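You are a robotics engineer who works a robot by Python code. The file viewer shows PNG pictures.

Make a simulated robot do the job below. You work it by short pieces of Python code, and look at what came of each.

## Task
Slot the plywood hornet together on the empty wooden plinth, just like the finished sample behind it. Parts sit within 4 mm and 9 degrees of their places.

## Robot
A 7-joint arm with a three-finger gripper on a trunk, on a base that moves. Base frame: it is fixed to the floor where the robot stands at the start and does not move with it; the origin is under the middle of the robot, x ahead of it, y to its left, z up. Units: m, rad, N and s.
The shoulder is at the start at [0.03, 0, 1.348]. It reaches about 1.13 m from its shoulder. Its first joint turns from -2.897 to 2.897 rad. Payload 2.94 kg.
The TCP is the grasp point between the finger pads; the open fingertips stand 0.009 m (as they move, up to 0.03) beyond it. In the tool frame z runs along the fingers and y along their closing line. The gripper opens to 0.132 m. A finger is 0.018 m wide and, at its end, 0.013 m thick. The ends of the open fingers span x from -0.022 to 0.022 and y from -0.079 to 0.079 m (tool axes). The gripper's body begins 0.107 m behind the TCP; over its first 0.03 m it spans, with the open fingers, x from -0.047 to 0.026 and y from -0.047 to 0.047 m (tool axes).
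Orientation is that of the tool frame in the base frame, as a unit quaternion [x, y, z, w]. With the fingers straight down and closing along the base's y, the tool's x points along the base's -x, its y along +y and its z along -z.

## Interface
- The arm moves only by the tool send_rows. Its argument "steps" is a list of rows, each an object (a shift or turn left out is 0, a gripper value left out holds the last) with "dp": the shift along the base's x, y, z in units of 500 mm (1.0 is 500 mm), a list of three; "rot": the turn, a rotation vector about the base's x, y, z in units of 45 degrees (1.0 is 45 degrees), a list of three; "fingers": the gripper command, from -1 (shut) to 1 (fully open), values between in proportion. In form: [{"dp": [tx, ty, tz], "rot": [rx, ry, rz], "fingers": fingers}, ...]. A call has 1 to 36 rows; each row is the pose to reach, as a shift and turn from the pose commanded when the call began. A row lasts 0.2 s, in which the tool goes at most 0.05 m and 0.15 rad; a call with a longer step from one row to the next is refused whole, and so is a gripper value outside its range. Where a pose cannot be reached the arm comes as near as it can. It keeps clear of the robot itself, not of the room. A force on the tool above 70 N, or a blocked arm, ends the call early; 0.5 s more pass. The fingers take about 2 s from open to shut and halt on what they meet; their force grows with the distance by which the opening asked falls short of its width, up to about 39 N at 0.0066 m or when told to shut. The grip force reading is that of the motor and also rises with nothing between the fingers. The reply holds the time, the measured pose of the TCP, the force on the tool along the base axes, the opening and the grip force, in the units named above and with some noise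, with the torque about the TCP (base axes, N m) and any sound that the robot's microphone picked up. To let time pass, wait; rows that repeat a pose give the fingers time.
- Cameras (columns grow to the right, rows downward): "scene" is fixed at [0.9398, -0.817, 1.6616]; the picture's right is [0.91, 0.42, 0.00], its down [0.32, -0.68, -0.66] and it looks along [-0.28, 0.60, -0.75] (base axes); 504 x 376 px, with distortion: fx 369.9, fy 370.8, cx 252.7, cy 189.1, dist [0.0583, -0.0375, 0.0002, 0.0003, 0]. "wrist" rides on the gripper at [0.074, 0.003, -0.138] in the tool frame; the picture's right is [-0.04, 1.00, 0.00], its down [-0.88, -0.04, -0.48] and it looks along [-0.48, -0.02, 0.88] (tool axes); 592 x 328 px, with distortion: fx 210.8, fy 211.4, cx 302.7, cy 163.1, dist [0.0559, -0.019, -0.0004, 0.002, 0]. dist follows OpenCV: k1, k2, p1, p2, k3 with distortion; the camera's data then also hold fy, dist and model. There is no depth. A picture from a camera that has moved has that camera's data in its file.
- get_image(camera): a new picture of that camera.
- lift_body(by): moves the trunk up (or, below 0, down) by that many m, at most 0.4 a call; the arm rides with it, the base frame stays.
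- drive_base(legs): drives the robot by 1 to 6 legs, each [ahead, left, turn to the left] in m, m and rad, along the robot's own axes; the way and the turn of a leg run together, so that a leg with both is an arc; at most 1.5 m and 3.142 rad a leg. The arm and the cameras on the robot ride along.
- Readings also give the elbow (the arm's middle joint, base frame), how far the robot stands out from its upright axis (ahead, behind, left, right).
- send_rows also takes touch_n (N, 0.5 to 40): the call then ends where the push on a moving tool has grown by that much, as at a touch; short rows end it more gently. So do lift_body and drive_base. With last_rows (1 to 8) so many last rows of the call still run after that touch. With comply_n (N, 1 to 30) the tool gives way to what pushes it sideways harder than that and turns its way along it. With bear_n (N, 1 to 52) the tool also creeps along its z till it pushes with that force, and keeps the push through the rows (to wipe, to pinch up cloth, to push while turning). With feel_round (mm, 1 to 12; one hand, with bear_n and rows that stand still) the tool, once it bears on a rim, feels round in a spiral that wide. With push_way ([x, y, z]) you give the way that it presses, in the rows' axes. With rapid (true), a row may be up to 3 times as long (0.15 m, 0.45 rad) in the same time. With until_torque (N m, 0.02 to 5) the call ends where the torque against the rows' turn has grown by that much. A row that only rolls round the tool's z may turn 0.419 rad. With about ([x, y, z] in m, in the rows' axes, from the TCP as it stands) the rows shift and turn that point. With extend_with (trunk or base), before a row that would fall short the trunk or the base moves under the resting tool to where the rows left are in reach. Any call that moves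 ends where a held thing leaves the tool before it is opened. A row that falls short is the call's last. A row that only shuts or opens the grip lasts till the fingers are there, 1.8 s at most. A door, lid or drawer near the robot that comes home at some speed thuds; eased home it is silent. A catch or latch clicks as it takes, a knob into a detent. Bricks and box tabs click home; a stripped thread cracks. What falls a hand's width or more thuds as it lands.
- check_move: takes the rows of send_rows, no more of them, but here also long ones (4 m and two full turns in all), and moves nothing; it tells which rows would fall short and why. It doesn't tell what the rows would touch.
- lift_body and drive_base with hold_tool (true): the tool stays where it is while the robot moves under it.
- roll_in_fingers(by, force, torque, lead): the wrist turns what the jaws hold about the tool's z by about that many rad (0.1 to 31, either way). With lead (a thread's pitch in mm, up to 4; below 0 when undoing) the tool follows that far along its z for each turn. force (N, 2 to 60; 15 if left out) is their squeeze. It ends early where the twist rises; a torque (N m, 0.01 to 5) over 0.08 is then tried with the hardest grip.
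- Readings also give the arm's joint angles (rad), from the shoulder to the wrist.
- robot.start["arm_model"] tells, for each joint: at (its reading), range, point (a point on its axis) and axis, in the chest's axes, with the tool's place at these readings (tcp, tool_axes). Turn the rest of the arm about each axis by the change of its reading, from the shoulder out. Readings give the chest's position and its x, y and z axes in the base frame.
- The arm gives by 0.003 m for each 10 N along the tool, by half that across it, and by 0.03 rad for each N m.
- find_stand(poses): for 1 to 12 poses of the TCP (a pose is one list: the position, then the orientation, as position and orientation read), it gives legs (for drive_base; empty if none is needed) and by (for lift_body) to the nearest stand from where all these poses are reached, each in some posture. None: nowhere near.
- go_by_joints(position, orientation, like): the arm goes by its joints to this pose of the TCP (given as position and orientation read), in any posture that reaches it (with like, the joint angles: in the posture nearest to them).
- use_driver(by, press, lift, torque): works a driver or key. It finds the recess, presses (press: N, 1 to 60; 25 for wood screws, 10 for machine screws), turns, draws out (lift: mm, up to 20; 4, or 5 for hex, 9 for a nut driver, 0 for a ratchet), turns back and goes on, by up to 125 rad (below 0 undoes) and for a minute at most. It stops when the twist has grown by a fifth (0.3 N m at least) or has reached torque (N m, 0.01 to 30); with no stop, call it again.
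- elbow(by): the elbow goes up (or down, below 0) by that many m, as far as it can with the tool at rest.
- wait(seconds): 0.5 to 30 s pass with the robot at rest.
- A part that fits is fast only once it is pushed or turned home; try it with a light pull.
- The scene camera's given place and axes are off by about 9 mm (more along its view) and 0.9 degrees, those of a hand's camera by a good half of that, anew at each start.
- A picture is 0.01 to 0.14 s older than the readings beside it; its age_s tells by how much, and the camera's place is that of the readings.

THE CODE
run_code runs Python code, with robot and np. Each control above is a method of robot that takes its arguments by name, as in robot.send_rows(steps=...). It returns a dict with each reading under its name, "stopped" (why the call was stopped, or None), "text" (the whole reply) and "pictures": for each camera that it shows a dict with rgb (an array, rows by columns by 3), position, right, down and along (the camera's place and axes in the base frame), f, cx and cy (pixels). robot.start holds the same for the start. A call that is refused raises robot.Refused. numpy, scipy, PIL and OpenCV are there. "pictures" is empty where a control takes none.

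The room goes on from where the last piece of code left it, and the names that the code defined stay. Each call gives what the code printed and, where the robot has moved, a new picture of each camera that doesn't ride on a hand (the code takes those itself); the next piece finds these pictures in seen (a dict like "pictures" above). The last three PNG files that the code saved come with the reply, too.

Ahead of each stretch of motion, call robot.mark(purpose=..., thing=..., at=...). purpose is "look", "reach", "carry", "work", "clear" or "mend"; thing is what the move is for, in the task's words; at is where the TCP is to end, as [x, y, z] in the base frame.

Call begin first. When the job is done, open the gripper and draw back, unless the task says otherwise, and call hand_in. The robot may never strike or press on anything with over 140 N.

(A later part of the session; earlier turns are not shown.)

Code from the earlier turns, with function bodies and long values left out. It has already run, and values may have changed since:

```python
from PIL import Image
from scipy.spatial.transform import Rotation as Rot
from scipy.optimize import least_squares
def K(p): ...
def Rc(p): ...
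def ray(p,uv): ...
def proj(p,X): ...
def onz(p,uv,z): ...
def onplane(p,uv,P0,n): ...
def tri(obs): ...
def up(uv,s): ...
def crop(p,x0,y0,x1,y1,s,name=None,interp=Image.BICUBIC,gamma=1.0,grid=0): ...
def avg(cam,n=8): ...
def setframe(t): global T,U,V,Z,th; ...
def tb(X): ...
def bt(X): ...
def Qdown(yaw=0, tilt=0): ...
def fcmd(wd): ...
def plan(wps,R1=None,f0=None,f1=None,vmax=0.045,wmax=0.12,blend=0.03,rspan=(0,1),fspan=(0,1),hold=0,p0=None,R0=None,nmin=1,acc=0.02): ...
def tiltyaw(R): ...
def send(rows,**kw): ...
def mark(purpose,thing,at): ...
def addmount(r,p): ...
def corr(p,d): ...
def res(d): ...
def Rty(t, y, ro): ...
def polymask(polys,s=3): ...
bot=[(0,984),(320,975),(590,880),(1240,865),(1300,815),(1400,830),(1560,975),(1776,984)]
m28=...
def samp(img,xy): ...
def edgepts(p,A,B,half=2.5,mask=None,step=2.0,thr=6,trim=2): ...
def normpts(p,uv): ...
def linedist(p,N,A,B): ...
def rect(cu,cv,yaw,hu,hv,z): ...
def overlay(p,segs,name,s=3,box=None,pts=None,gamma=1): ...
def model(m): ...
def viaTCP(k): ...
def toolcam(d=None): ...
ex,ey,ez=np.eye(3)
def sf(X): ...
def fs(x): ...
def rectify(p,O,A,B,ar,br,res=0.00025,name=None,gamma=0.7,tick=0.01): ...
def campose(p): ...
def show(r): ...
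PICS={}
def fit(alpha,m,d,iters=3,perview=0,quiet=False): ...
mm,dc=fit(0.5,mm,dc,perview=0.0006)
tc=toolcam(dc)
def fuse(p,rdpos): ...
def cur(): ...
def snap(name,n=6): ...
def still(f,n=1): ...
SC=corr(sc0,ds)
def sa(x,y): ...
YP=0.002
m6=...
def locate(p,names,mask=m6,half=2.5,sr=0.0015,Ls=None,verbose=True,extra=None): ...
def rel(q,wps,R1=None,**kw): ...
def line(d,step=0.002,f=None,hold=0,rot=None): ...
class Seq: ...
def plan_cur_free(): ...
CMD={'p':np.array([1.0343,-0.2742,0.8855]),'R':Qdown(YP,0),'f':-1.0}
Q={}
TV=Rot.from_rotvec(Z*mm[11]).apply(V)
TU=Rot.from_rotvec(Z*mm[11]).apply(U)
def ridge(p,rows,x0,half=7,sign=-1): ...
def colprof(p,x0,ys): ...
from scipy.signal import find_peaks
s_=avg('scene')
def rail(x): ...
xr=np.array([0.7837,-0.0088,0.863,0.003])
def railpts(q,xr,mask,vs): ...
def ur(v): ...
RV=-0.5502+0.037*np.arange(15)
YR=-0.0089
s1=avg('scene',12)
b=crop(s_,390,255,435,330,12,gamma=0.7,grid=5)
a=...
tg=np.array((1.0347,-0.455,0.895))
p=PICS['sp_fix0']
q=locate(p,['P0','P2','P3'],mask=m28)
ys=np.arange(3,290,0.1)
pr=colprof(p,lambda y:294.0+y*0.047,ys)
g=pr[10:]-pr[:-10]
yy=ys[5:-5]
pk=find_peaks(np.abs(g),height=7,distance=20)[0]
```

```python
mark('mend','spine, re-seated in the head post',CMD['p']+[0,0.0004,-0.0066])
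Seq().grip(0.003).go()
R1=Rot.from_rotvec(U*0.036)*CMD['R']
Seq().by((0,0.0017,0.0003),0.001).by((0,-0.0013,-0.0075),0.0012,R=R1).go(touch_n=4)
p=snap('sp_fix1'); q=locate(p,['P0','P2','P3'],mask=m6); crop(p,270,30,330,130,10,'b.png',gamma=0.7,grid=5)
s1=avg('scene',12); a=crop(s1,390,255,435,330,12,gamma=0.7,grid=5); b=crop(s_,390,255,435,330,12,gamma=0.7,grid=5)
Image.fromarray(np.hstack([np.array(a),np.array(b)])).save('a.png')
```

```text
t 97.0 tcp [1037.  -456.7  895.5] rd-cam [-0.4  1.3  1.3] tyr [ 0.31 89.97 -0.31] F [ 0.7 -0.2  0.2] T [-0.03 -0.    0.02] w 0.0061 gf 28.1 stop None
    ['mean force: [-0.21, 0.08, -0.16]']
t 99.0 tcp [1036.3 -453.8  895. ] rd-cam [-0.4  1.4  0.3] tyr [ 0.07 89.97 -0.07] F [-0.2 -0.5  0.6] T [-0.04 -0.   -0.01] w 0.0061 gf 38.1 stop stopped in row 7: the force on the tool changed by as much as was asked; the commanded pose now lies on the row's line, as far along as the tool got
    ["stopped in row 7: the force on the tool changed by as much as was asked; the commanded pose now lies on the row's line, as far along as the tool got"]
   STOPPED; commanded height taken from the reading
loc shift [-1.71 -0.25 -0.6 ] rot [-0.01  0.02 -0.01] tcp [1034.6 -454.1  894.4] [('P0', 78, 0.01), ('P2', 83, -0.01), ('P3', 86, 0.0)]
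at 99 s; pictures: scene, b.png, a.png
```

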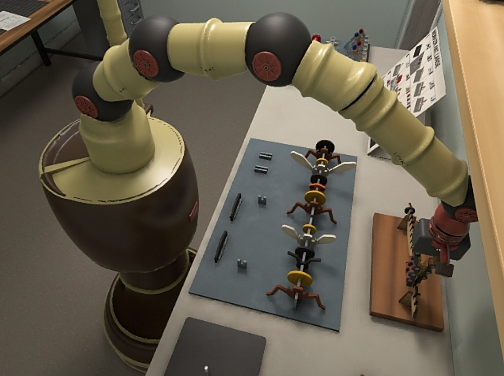

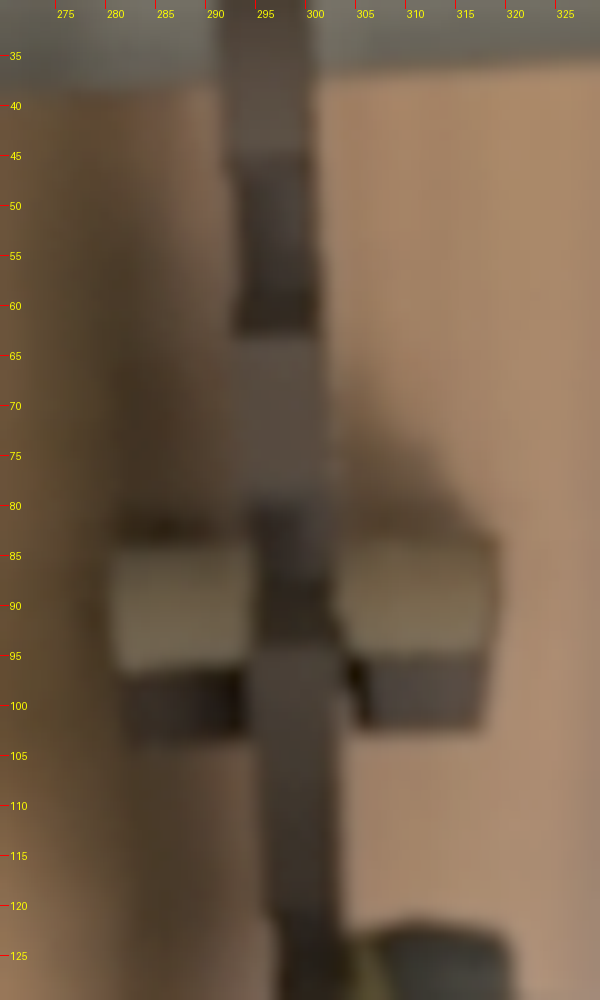

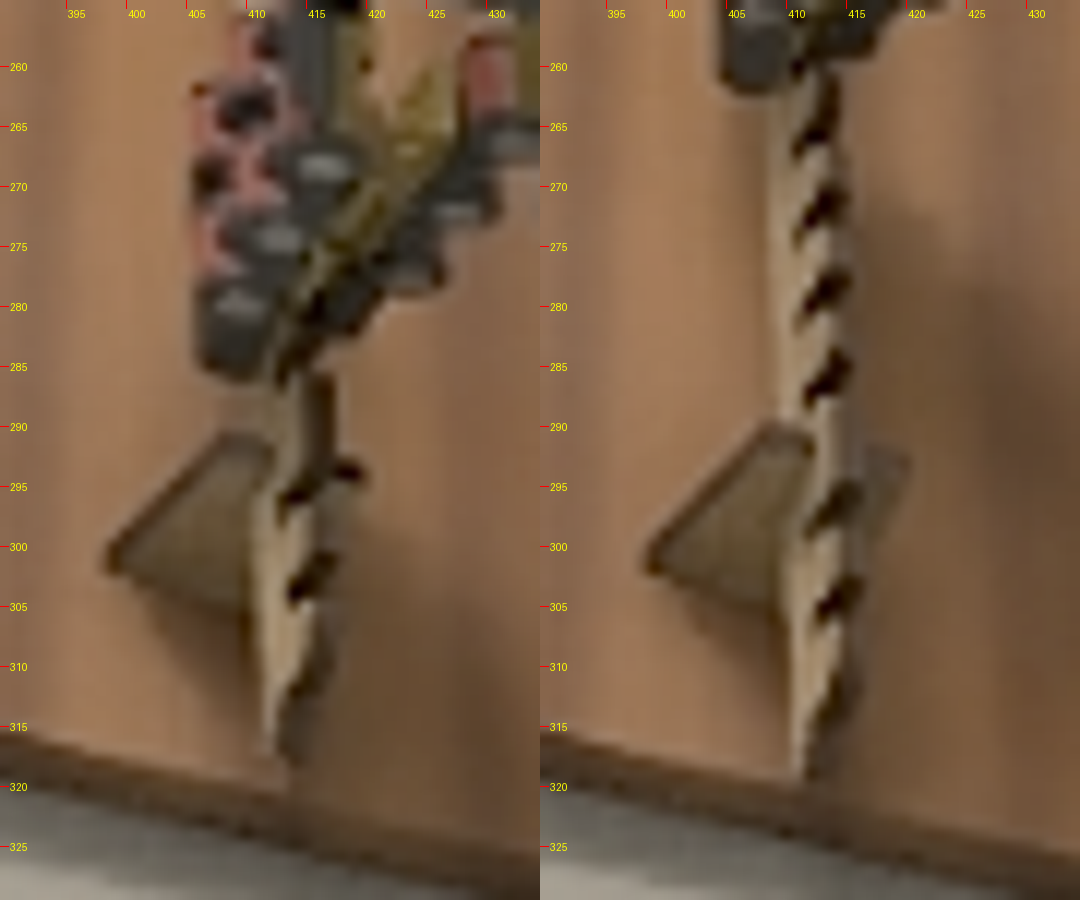

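```python
p=PICS['sp_fix1']; q=locate(p,['P0','P2','P3'],mask=m6)
print(np.degrees((q['tR']*Qdown(YP+np.pi/2,0).inv()).as_rotvec()@T.T))
ys=np.arange(3,290,0.1); pr=colprof(p,lambda y:294.9+y*0.047,ys); g=pr[10:]-pr[:-10]; yy=ys[5:-5]
pk=find_peaks(np.abs(g),height=7,distance=20)[0]; print([(round(float(yy[i]),1),int(g[i])) for i in pk])
print('post top',tb(onz(q,[(286,96.6),(286,103.8),(311,95),(311,102.6)],0.878)),'base',tb(onz(q,[(286,84),(311,83.2)],mm[5])))
for z in (0.885,0.888,0.891,0.894):
    print(z,[(a,round(float(tb(onz(q,[(294.9+y*0.047,y) for y in (y0,y1)],z))[:,1].mean()*1000-a),1)) for y0,y1,a in [(63.2,79.0,-132.7),(94.3,121.3,-110.2),(175.5,185,-51.7),(193.3,201.3,-33.7)]])
crop(p,240,0,360,300,4,'b.png',gamma=0.7,grid=10)
a=crop(s1,390,190,435,250,12,gamma=0.7,grid=5); b=crop(s_,390,190,435,250,12,gamma=0.7,grid=5)
Image.fromarray(np.hstack([np.array(a),np.array(b)])).save('a.png')
```

```text
loc shift [-1.71 -0.25 -0.6 ] rot [-0.01  0.02 -0.01] tcp [1034.6 -454.1  894.4] [('P0', 78, 0.01), ('P2', 83, -0.01), ('P3', 86, 0.0)]
[ 0.4118 -0.0571 -0.1628]
[(6.3, 9), (9.3, -149), (11.8, 10), (44.7, -22), (54.1, -7), (58.4, -10), (63.2, 39), (79.7, -22), (87.5, -11), (94.2, 24), (120.7, -11), (137.7, -7), (175.2, 47), (184.4, -50), (193.1, 61), (201.0, -52), (208.2, 57), (210.9, -7), (220.7, -27), (223.0, 10), (225.5, 9), (228.8, -48), (236.3, 66), (243.9, -58), (250.5, 63), (257.8, -80), (259.9, 8), (264.3, 62), (271.1, -61), (276.1, 67), (280.3, -67), (283.8, 61), (287.9, -75)]
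post top [[ 1.0444 -0.4977  0.878 ]
 [ 1.0448 -0.4927  0.878 ]
 [ 1.0266 -0.498   0.878 ]
 [ 1.0267 -0.4928  0.878 ]] base [[ 1.048  -0.4981  0.8223]
 [ 1.0246 -0.4978  0.8223]]
0.885 [(-132.7, -381.5), (-110.2, -380.7), (-51.7, -379.4), (-33.7, -379.7)]
0.888 [(-132.7, -381.8), (-110.2, -381.4), (-51.7, -381.4), (-33.7, -382.0)]
0.891 [(-132.7, -382.1), (-110.2, -382.2), (-51.7, -383.3), (-33.7, -384.4)]
0.894 [(-132.7, -382.4), (-110.2, -382.9), (-51.7, -385.3), (-33.7, -386.7)]
at 99 s; pictures: b.png, a.png
```

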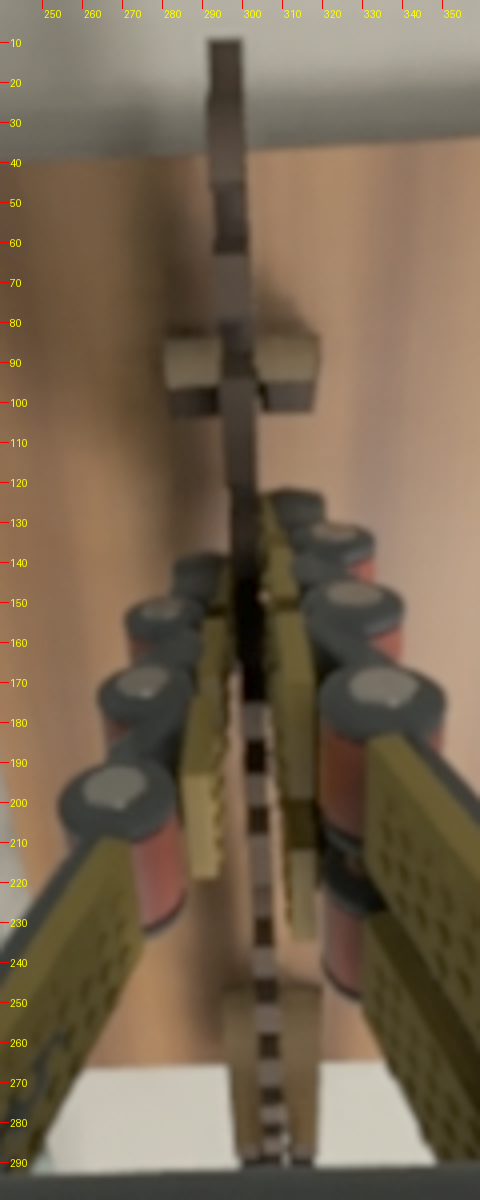

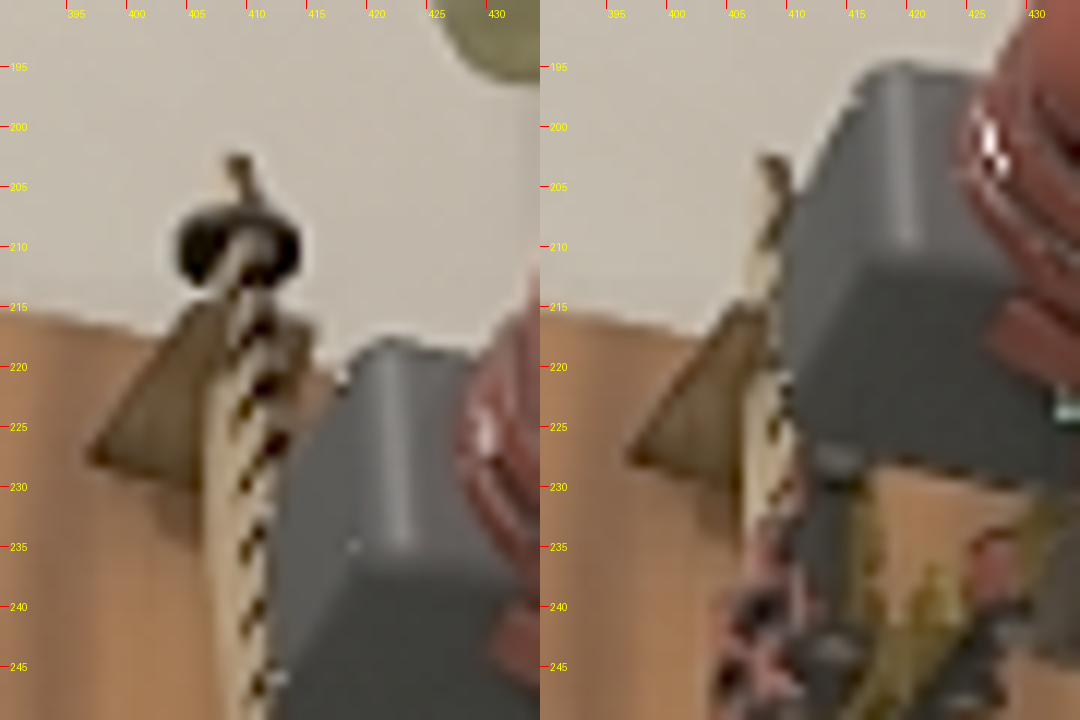

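```python
RB=Qdown(YP+np.pi/2,0)
CMD.update(p=np.array([1.0347,-0.4536,0.8934]),R=Rot.from_rotvec(U*0.008)*RB)
mark('mend','spine, re-seated in the head post',CMD['p']+[0,-0.003,-0.004])
Seq().by((0,0,-0.0018),0.002).by((0,-0.003,-0.0018),0.0006,R=Rot.from_rotvec(U*0.016)*RB).hold(2).go()
p=snap('sp_fix2'); q=locate(p,['P0','P2','P3'],mask=m6); crop(p,270,30,330,130,10,'b.png',gamma=0.7,grid=5)
s1=avg('scene',12); a=crop(s1,390,255,435,330,12,gamma=0.7,grid=5); b=crop(s_,390,255,435,330,12,gamma=0.7,grid=5)
Image.fromarray(np.hstack([np.array(a),np.array(b)])).save('a.png')
```

```text
t 100.8 tcp [1037.2 -456.   895.8] rd-cam [-1.6  2.2  1. ] tyr [ 0.31 90.01 -0.31] F [-0.2  0.4  5.8] T [-0.25  0.05  0.  ] w 0.0061 gf 38.0 stop None
    ['mean force: [-0.96, 0.44, 5.33]']
loc shift [-2.03 -0.6  -1.54] rot [-0.01  0.02 -0.03] tcp [1035.1 -456.6  894.3] [('P0', 77, -0.02), ('P2', 79, -0.02), ('P3', 85, 0.01)]
at 101 s; pictures: scene, b.png, a.png
```

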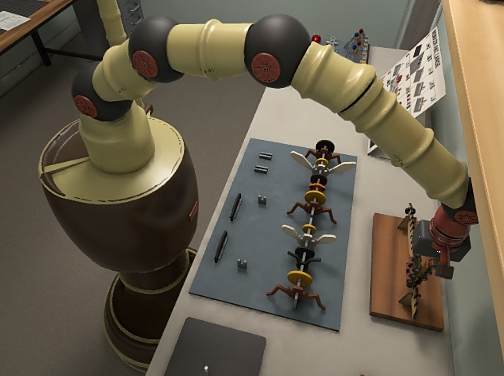

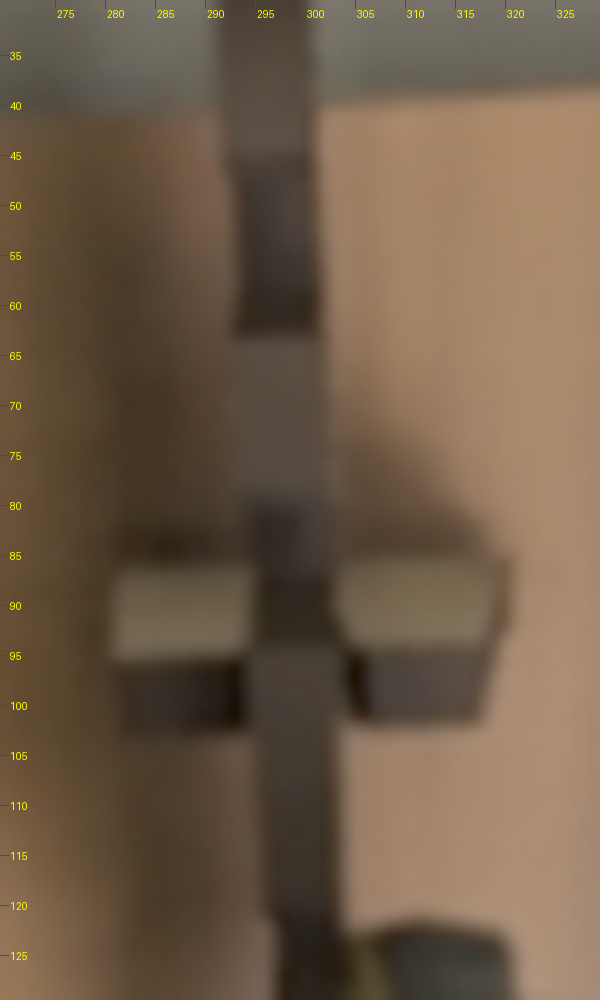

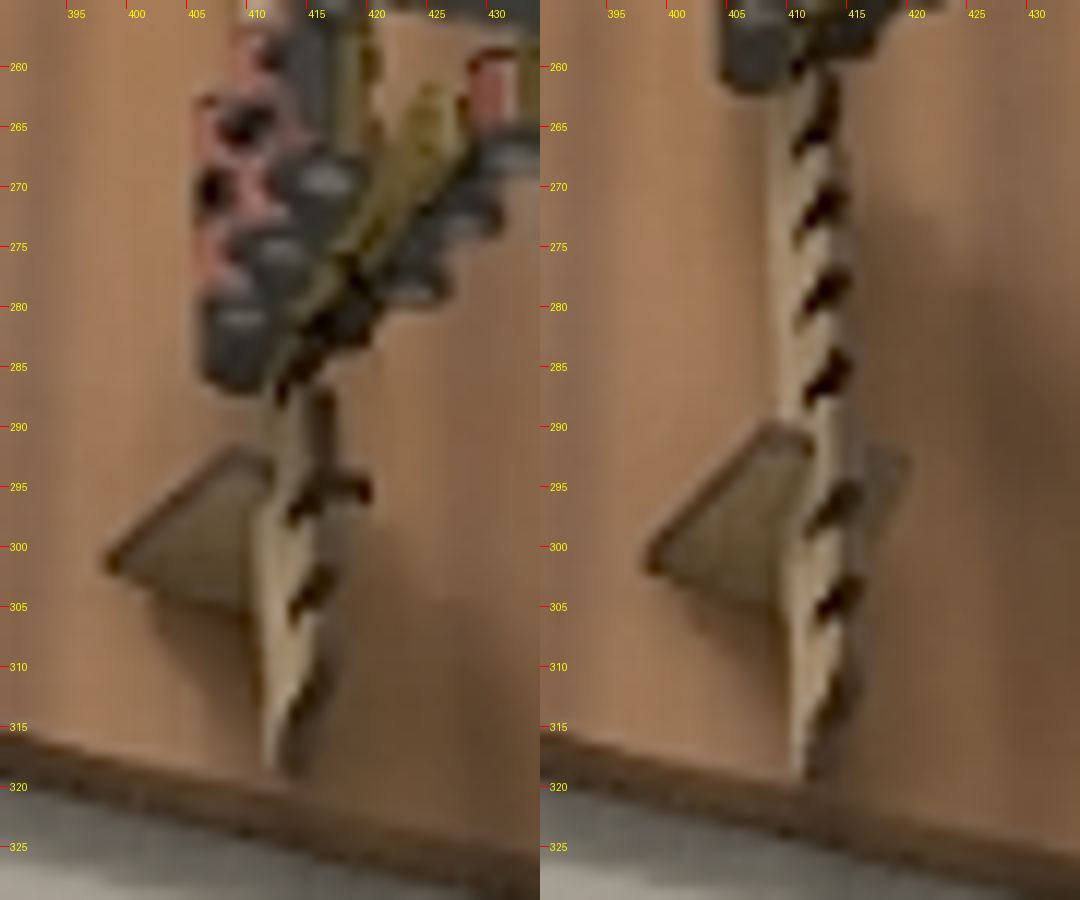

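```python
def spinestate(name):
    p=snap(name); q=locate(p,['P0','P2','P3'],mask=m6); crop(p,270,30,330,130,10,'b.png',gamma=0.7,grid=5)
    print('rot',np.degrees((q['tR']*RB.inv()).as_rotvec()@T.T).round(2))
    ys=np.arange(75,115,0.1); out=[]
    for x0 in (287,311):
        pr=colprof(p,lambda y:x0+0*y,ys); g=pr[10:]-pr[:-10]; yy=ys[5:-5]
        i=g.argmin(); m=(yy>yy[i]+3)&(yy<yy[i]+10); j=np.where(m)[0][g[m].argmax()]
        out.append(tb(onz(q,[(x0,yy[i]),(x0,yy[j])],0.878))[:,1].mean())
    X=onplane(tc,[(299.3,94.2),(300.5,120.7)],[0,0,0.8944-0.8912],ez).mean(0)
    print('post top v',np.round(out,4),'tooth',tb(q['tp']+q['tR'].apply(X)),'notch',tb(q['tp']+q['tR'].apply(X+[0.0008,0,0.028])))
    return q
mark('mend','spine, re-seated in the head post',(1.0347,-0.456,0.897))
Seq().lin((1.0347,-0.4558,0.8968),0.002,R=RB).hold(1).go()
q=spinestate('sp_fix3')
```

```text
t 102.0 tcp [1035.9 -456.5  898.9] rd-cam [-1.2  1.1  0.5] tyr [ 0.22 90.05 -0.23] F [-0.1 -0.3 -0.6] T [ 0.01 -0.02 -0.01] w 0.0061 gf 38.5 stop None
loc shift [-2.93  0.28 -0.63] rot [-0.01  0.03 -0.02] tcp [1032.9 -456.2  898.3] [('P0', 75, -0.01), ('P2', 11, -0.03), ('P3', 83, 0.0)]
rot [ 0.91 -0.2  -0.08]
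post top v [-0.4936 -0.4938] tooth [ 1.033  -0.4947  0.8944] notch [ 1.0331 -0.495   0.8664]
at 102 s; pictures: scene, b.png
```

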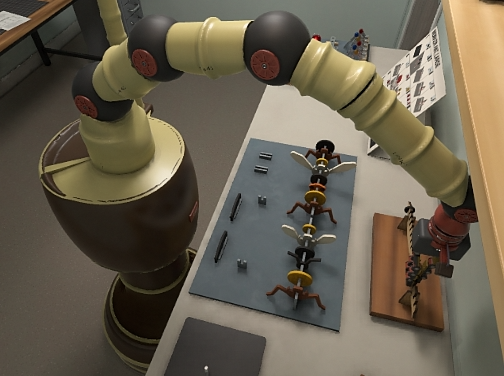

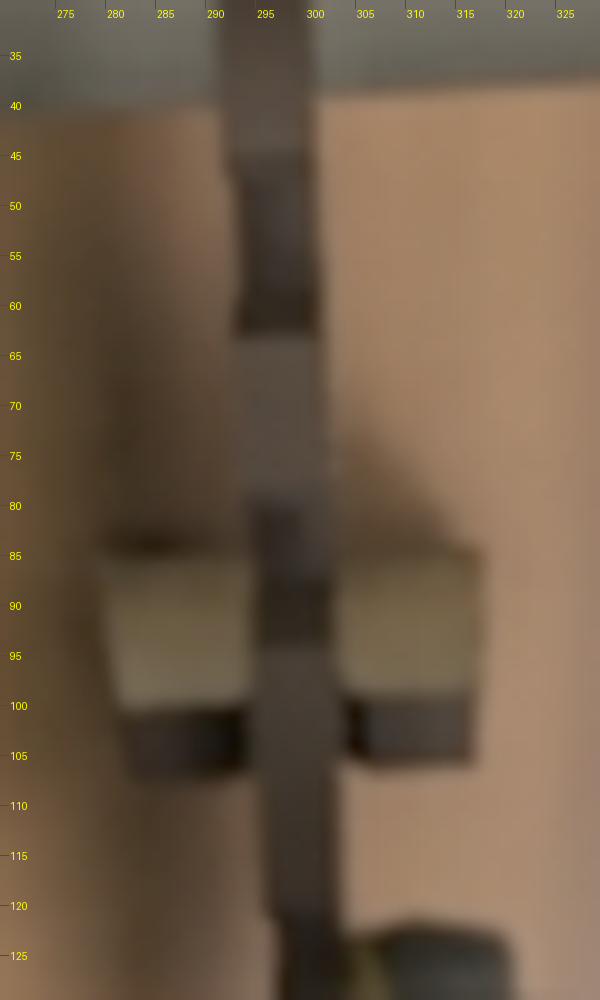

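```python
s3=avg('scene',16)
def shift(a,b,box,maskf=None):
    x0,y0,x1,y1=box; xx,yy=np.meshgrid(np.arange(x0,x1+0.1,0.5),np.arange(y0,y1+0.1,0.5)); xy=np.stack([xx,yy],-1)
    A=samp(a['rgbf'],xy)
    f=lambda e:(samp(b['rgbf'],xy+e[:2])*(1+e[2])-A).ravel()
    return least_squares(f,[0,0,0],diff_step=None,x_scale=[1,1,0.1],jac='3-point').x
e=shift(s3,s_,(404,288,409.5,293)); print('post top, seated minus now (px)',e, 'ref',shift(s3,s_,(396,298,402,304)))
X=bt((1.023,-0.4937,0.878)); print('px per mm v',(proj(SC,X+V*0.001)-proj(SC,X))[0],'u',(proj(SC,X+U*0.001)-proj(SC,X))[0])
msp=polymask([[(850,0),(930,0),(965,362),(1025,440),(1060,520),(1290,820),(1500,900),(990,880),(960,800),(865,800),(860,660),(745,885),(570,900),(760,600),(795,510),(815,450),(845,415)],bot])
qs=locate(PICS['spine_in'],['P0','P1','P2'],mask=msp,sr=0.001)
print(tb(onz(qs,[(294.3+y*0.049,y) for y in (12.3,30.7,50.4,66.2,82.9,96.9)],0.8845))[:,1])
print('tail post',tb(onz(qs,[(297,251.5),(297,255.3)],0.878)), tb(onz(qs,[(280,238.2)],mm[5])))
# holder against tooth on the tray
ims=[np.array(rectify(Q[k],bt((0.6292,-0.4906,0.8475)),TV,TU,(-0.04,0.04),(-0.01,0.01),res=0.00006,tick=0.005)) for k in (6,8,10)]
Image.fromarray(np.vstack(ims)).save('a.png')
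```

```text
post top, seated minus now (px) [ 0.139   0.4883 -0.0586] ref [0.0251 0.1593 0.0212]
px per mm v [-0.014  -0.4021] u [0.4664 0.107 ]
loc shift [-1.51 -0.   -0.41] rot [0.   0.01 0.  ] tcp [1034.6 -385.   887.3] [('P0', 94, 0.02), ('P2', 106, -0.0)]
[-0.4745 -0.4663 -0.4568 -0.4485 -0.4391 -0.4307]
tail post [[ 1.0446 -0.2771  0.878 ]
 [ 1.0449 -0.2715  0.878 ]] [[ 1.0709 -0.2357  0.8223]]
at 102 s; pictures: a.png
```

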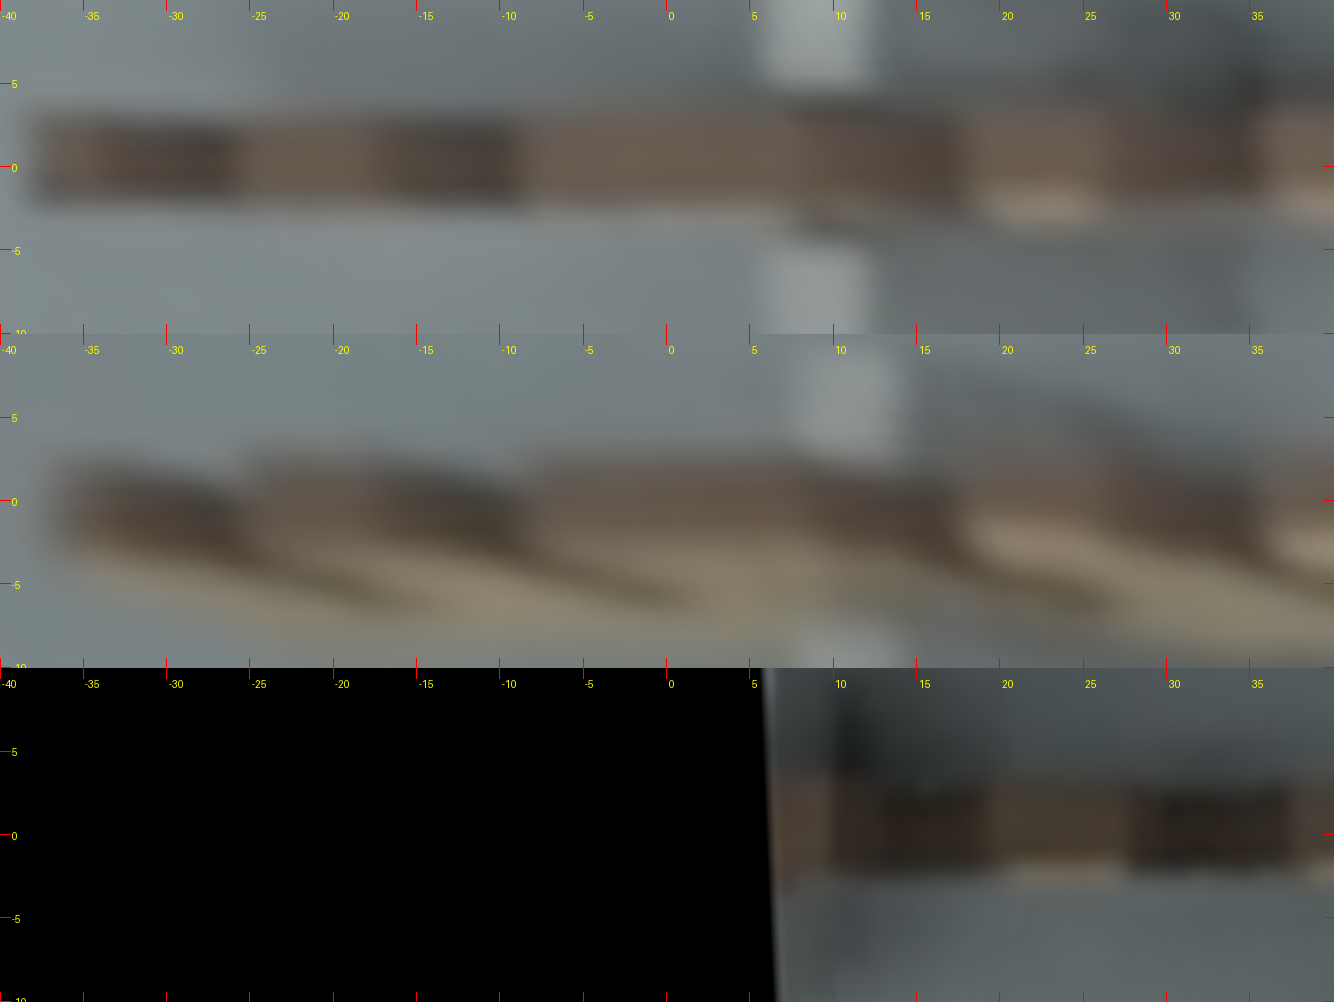

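```python
Seq().by((0.0008,0.0012,-0.0025),0.0015).hold(1).go()
q=spinestate('sp_fix4')
```

```text
t 102.7 tcp [1036.9 -454.7  897.2] rd-cam [-0.3  2.1  1.3] tyr [ 0.22 90.1  -0.22] F [-0.5  0.3 -0.1] T [0.01 0.03 0.01] w 0.0061 gf 38.6 stop None
loc shift [-2.33 -0.68 -1.66] rot [-0.02  0.02 -0.05] tcp [1034.6 -455.4  895.6] [('P0', 77, -0.01), ('P2', 81, -0.03), ('P3', 85, -0.0)]
rot [ 0.99 -0.2  -0.06]
post top v [-0.494 -0.494] tooth [ 1.0347 -0.4939  0.8917] notch [ 1.0348 -0.4942  0.8637]
at 103 s; pictures: scene, b.png
```

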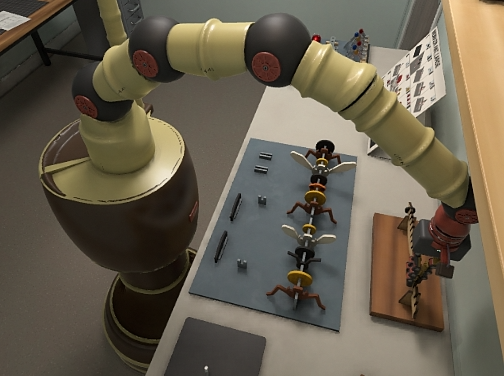

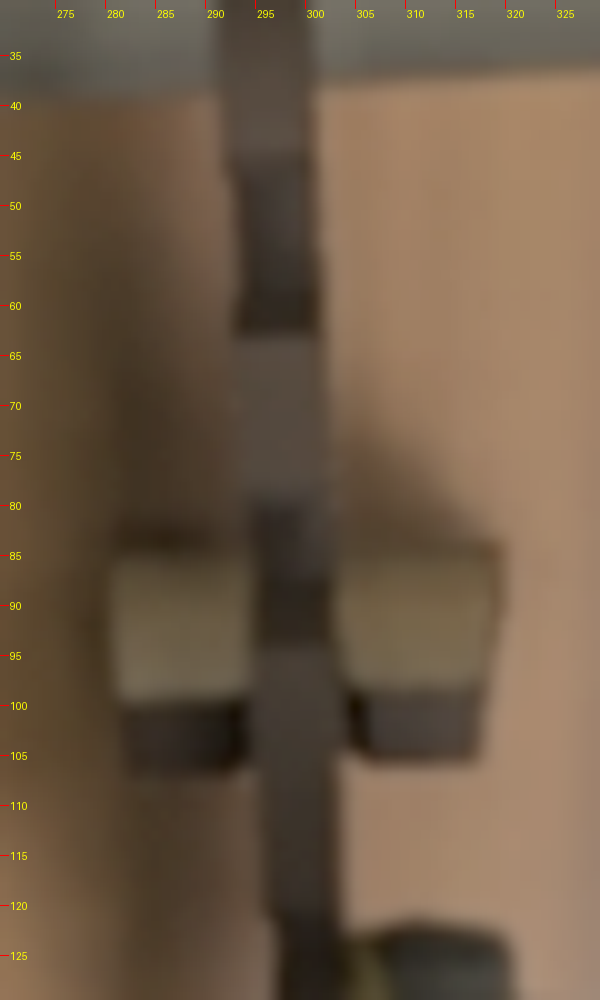

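```python
Seq().by((0,0,-0.0036),0.0012).hold(1).go()
q=spinestate('sp_fix5')
```

```text
t 103.8 tcp [1037.3 -455.1  892.8] rd-cam [-0.5  1.3 -0.5] tyr [ 0.19 89.99 -0.19] F [-0.1 -0.6 -0.3] T [-0.01  0.    0.03] w 0.0061 gf 38.2 stop None
loc shift [-2.12 -0.06 -0.81] rot [-0.01  0.02  0.02] tcp [1035.2 -455.2  892. ] [('P0', 78, -0.03), ('P2', 83, -0.01), ('P3', 88, -0.01)]
rot [ 1.   -0.17 -0.11]
post top v [-0.4938 -0.4938] tooth [ 1.0352 -0.4936  0.8881] notch [ 1.0353 -0.4939  0.8601]
at 104 s; pictures: scene, b.png
```

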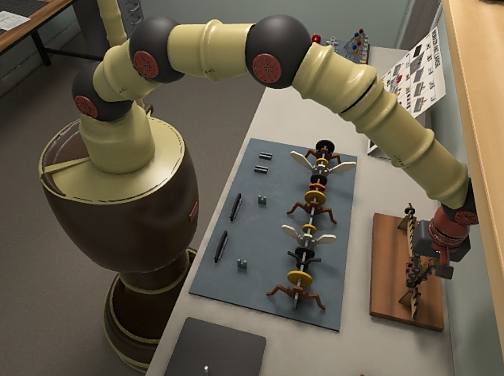

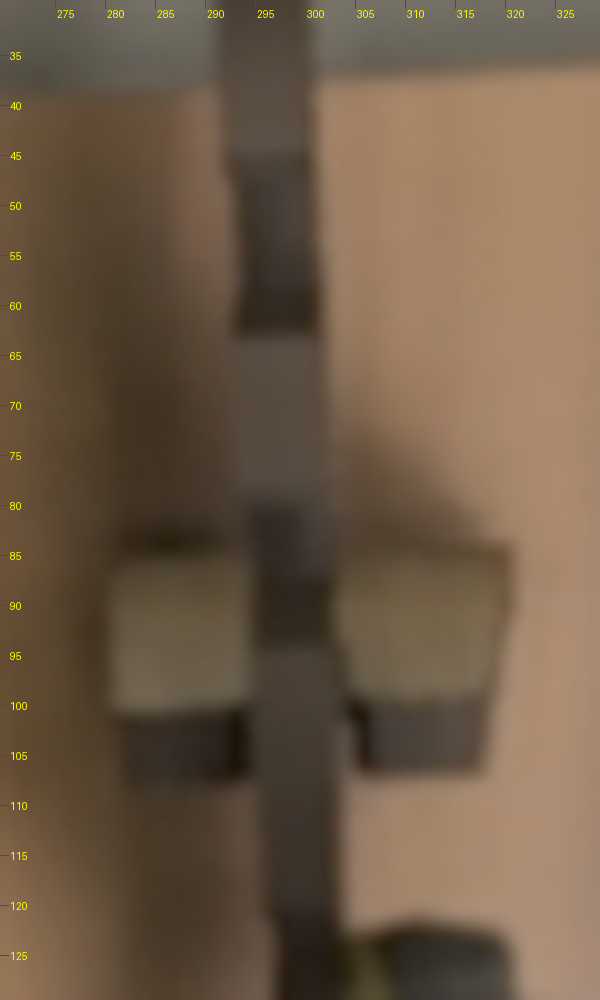

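```python
Seq().by((-0.0004,-0.0007,-0.0048),0.0012,R=Rot.from_rotvec(U*0.016)*CMD['R']).hold(2).go()
q=spinestate('sp_fix6')
s1=avg('scene',12); a=crop(s1,390,255,435,330,12,gamma=0.7,grid=5); b=crop(s_,390,255,435,330,12,gamma=0.7,grid=5)
Image.fromarray(np.hstack([np.array(a),np.array(b)])).save('a.png'); print(shift(s_,s1,(410,300,417,319)))
```

```text
t 105.2 tcp [1037.  -454.9  888.1] rd-cam [-0.9  2.6  1.4] tyr [ 0.05 90.09 -0.05] F [-0.8  0.6  1. ] T [0.21 0.02 0.07] w 0.0061 gf 38.5 stop None
    ['mean force: [-0.62, -0.22, 1.76]']
loc shift [-1.67 -1.15 -0.22] rot [-0.02  0.01 -0.  ] tcp [1035.3 -456.   887.9] [('P0', 79, -0.0), ('P2', 83, -0.02), ('P3', 91, 0.03)]
rot [ 1.84 -0.03 -0.03]
post top v [-0.4942 -0.4943] tooth [ 1.0354 -0.4944  0.8835] notch [ 1.0354 -0.4943  0.8555]
[0.1611 0.5495 0.035 ]
at 105 s; pictures: scene, b.png, a.png
```

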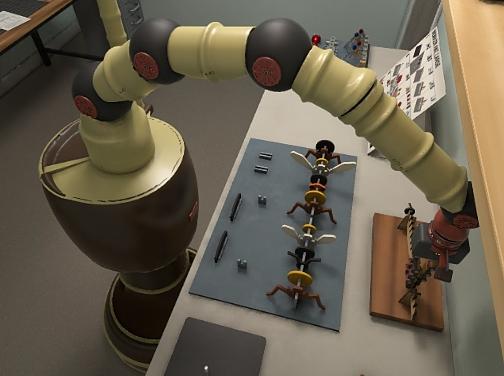

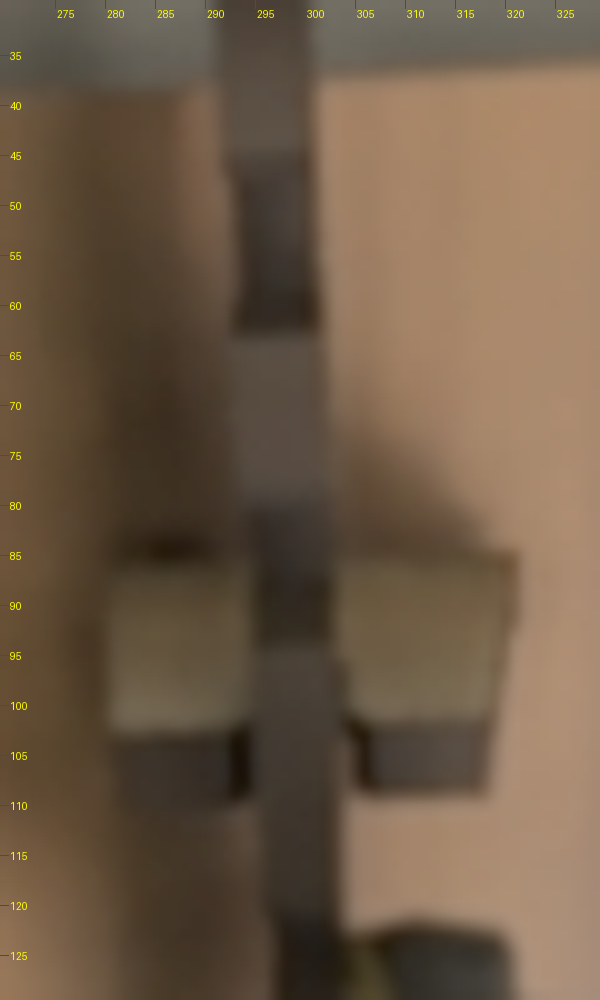

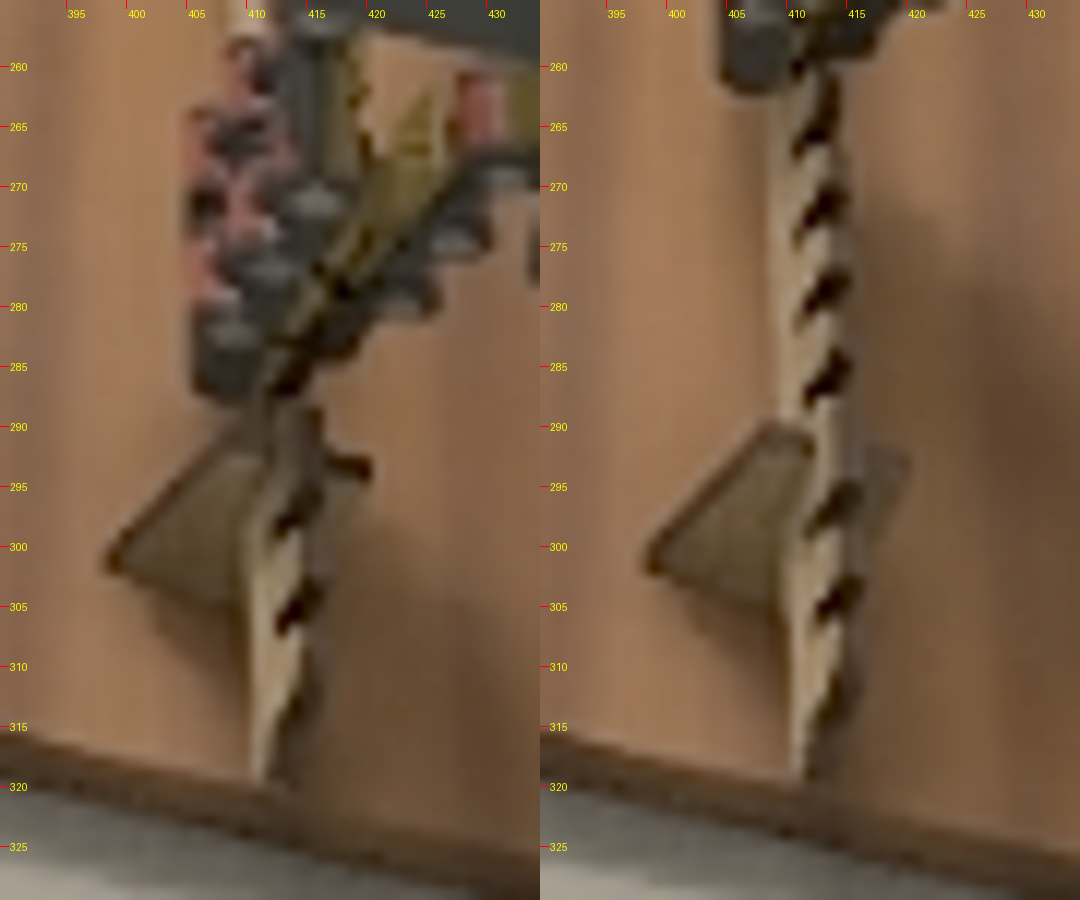

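```python
CMD['R']=Rot.from_rotvec(U*0.016)*CMD['R']
mark('clear','spine',CMD['p']+[0,0,0.05])
Seq().by((0,0,0.0008),0.002).grip(0.016).go()
s1=avg('scene',12); print(shift(s_,s1,(410,300,417,319)))
i=5; tg=np.array((ur(RV[i]),RV[i],0.918))
mark('reach','small yellow disc',tg-[0,0,0.022])
p0=CMD['p']
Seq().path([p0+[0,0,0.075],(0.82,-0.372,0.965),tg],Qdown(YR,0),w=0.016,blend=[0.03,0.04],rspan=(0.12,0.8),wmax=0.14).go()
Seq().path([tg-[0,0,0.012]],acc=0.008).go()
p=snap('Y1_pre'); crop(p,0,0,592,328,3,'a.png',gamma=0.8); crop(p,260,100,350,200,9,'b.png',gamma=0.7,grid=5)
```

```text
t 106.1 tcp [1035.5 -454.4  888.9] rd-cam [-0.2  1.9  0.5] tyr [ 0.09 90.08 -0.1 ] F [-0.8  1.   0.5] T [-0.01  0.02 -0.02] w 0.016 gf 0.1 stop None
[-0.1192  0.2992  0.0559]
t 111.3 tcp [ 781.5 -364.9  921.8] rd-cam [0.8 1.1 0.3] tyr [-0.04 -0.41 -0.18] F [0.  0.7 0. ] T [ 0.    0.01 -0.01] w 0.016 gf 0.0 stop None
t 113.0 tcp [ 780.3 -365.1  909.2] rd-cam [1.5 0.5 0.5] tyr [-0.26 -0.39 -0.19] F [-1.1  0.2  0.1] T [-0.04  0.05 -0.03] w 0.016 gf 0.0 stop None
at 113 s; pictures: scene, a.png, b.png
```

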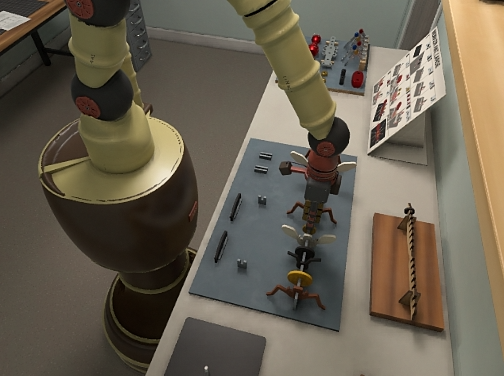

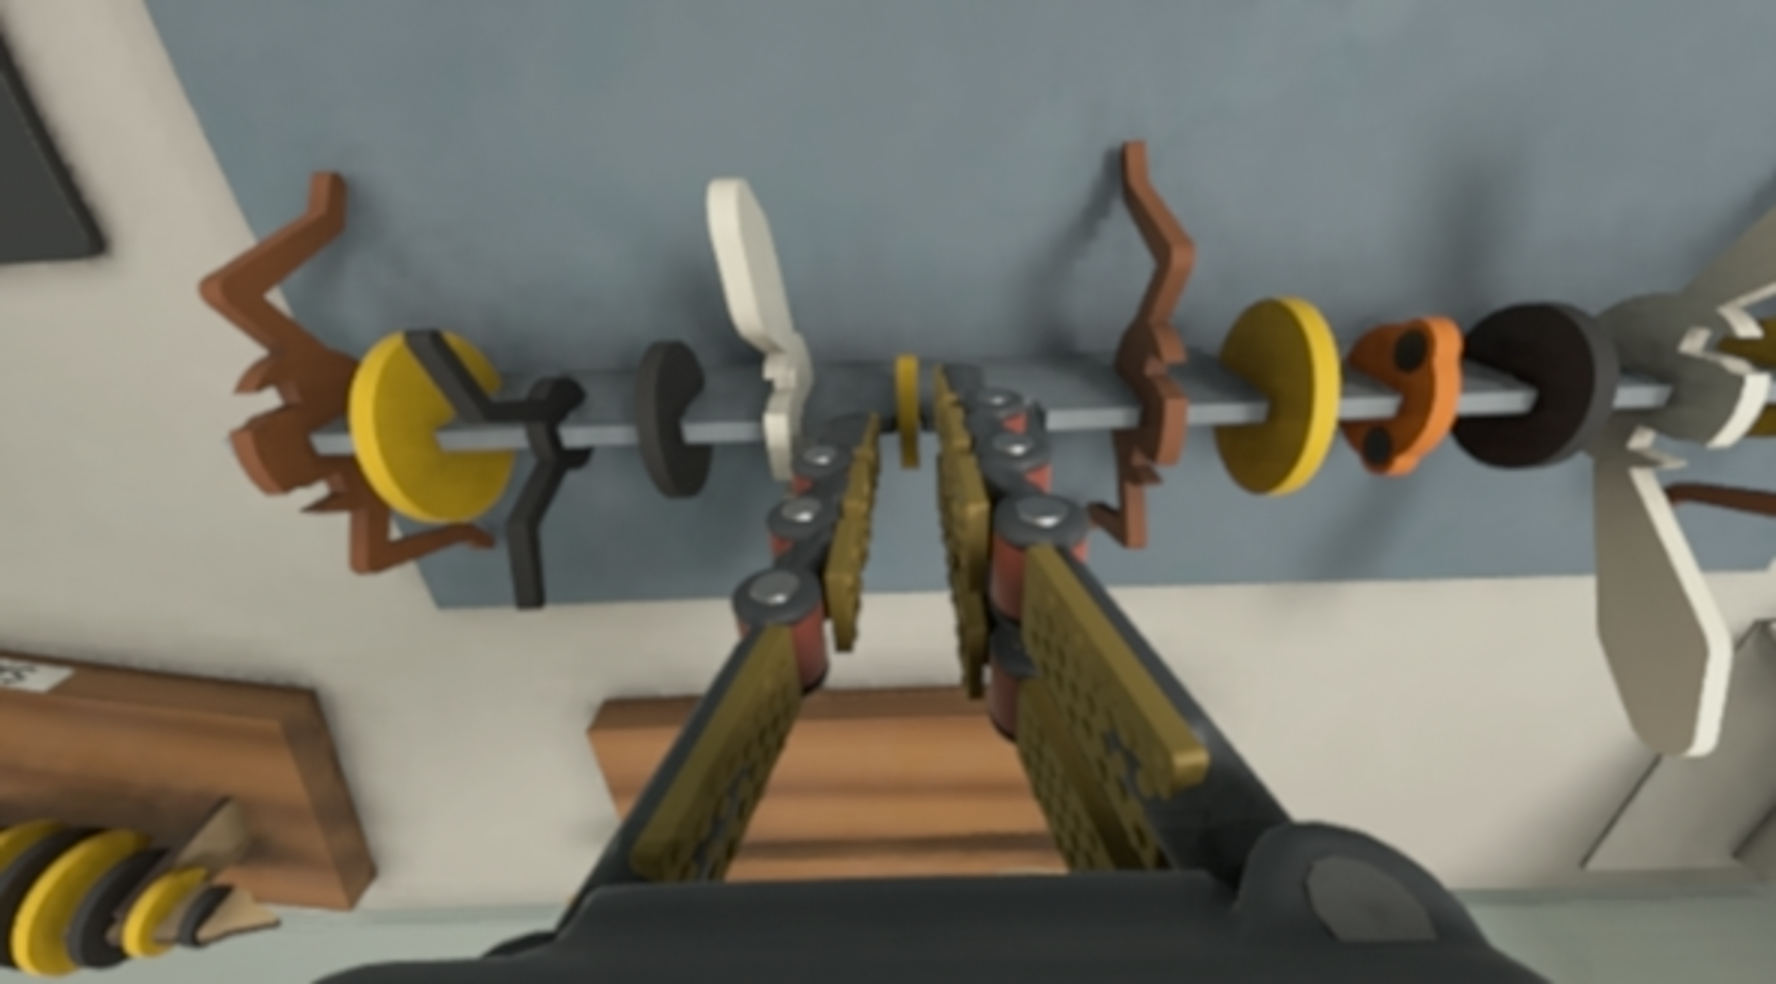

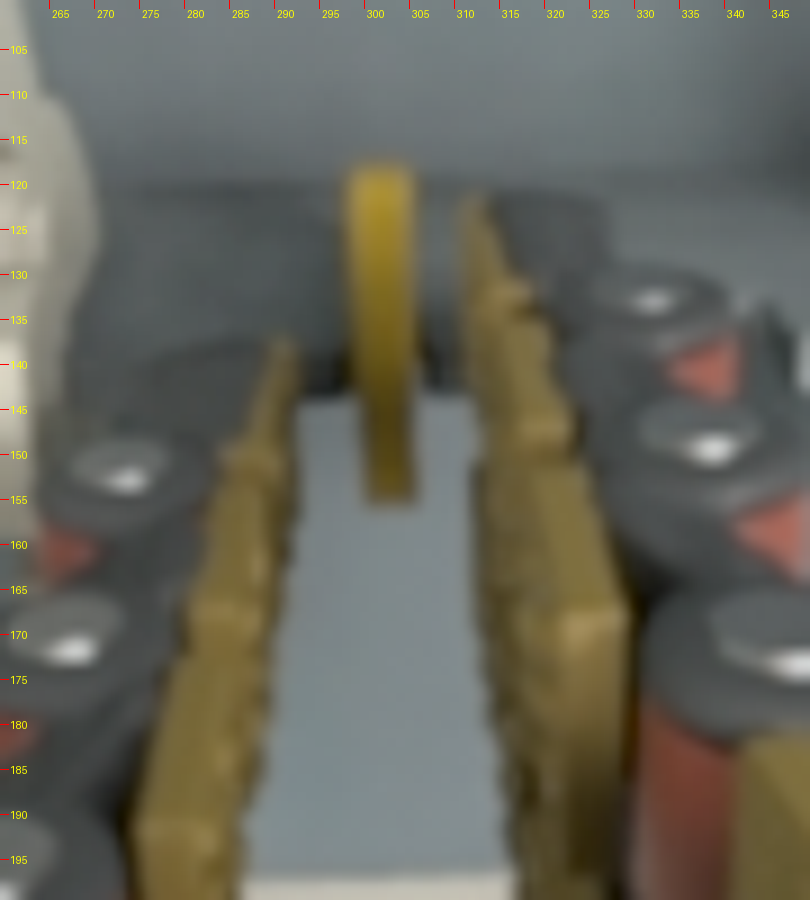

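```python
m16=polymask([[(882,408),(885,470),(860,650),(828,690),(745,885),(570,900),(730,600),(765,510),(790,450),(830,412)],[(930,360),(985,360),(1050,420),(1095,520),(1300,820),(1500,900),(1040,880),(960,700),(930,500)],bot])
def locrack(p,mask=m16,verbose=True):
    q=locate(p,['T1','T2','T3'],mask=mask,verbose=verbose)
    uv=railpts(q,xr,mask,np.arange(-0.56,-0.02,0.002)); X=tb(onz(q,uv,xr[2])); d=X[:,0]-ur(X[:,1]); dv=X[:,1]-tb(q['tp'])[1]
    k=np.abs(d-np.median(d))<0.001; c=np.polyfit(dv[k],d[k],1) if np.ptp(dv[k])>0.1 else np.r_[0,np.median(d)]
    tp=tb(q['tp']); P=bt((ur(tp[1])+c[1],tp[1],xr[2])); rt=q['tR'].inv().apply(P-q['tp'])
    if verbose: print('rail pts',k.sum(),'offset mm %.2f slope deg %.2f'%(c[1]*1000,np.degrees(c[0])),'rail top in tool',(rt*1000).round(1))
    q['rail']=rt; return q
q=locrack(PICS['Y1_pre']); print(tb(onplane(q,[(302.3,136.7)],Z*0.8565,Z)))
ims=[np.array(rectify(q,bt((ur(RV[i]),RV[i]+sg*0.003,0)),TU,Z,(-0.045,0.045),(0.82,0.91),res=0.00015,tick=0.005)) for i,sg in ((2,1),(9,-1),(10,-1))]
Image.fromarray(np.hstack(ims)).save('a.png')
Seq().lin(CMD['p']-[0,0,0.010],0.004).lin(CMD['p']-[0,0,0.018],0.001).go(touch_n=2)
p=snap('Y1_touch'); q=locrack(p); crop(p,260,100,350,200,9,'b.png',gamma=0.7,grid=5)
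```

```text
loc shift [-0.76  0.05 -0.62] rot [-0.   -0.02 -0.02] tcp [ 779.6 -365.   908.6] [('T2', 133, -0.01), ('T3', 70, 0.02)]
rail pts 58 offset mm -0.23 slope deg 0.01 rail top in tool [-1.8  0.2 42.8]
[[ 0.7801 -0.3651  0.8565]]
t 114.8 tcp [ 781.9 -365.   896.7] rd-cam [0.6 0.6 0.2] tyr [-0.24 -0.43 -0.29] F [-1.5 -1.   2.2] T [-0.05  0.01 -0.01] w 0.016 gf 0.3 stop stopped in row 7: the force on the tool changed by as much as was asked; the commanded pose now lies on the row's line, as far along as the tool got
    ["stopped in row 7: the force on the tool changed by as much as was asked; the commanded pose now lies on the row's line, as far along as the tool got"]
   STOPPED; commanded height taken from the reading
loc shift [-0.94 -0.64 -0.09] rot [-0.02 -0.01 -0.02] tcp [ 781.  -365.6  896.6] [('T2', 131, -0.02), ('T3', 67, 0.03)]
rail pts 60 offset mm -0.13 slope deg 0.02 rail top in tool [-0.5  0.2 30.9]
at 115 s; pictures: scene, a.png, b.png
```

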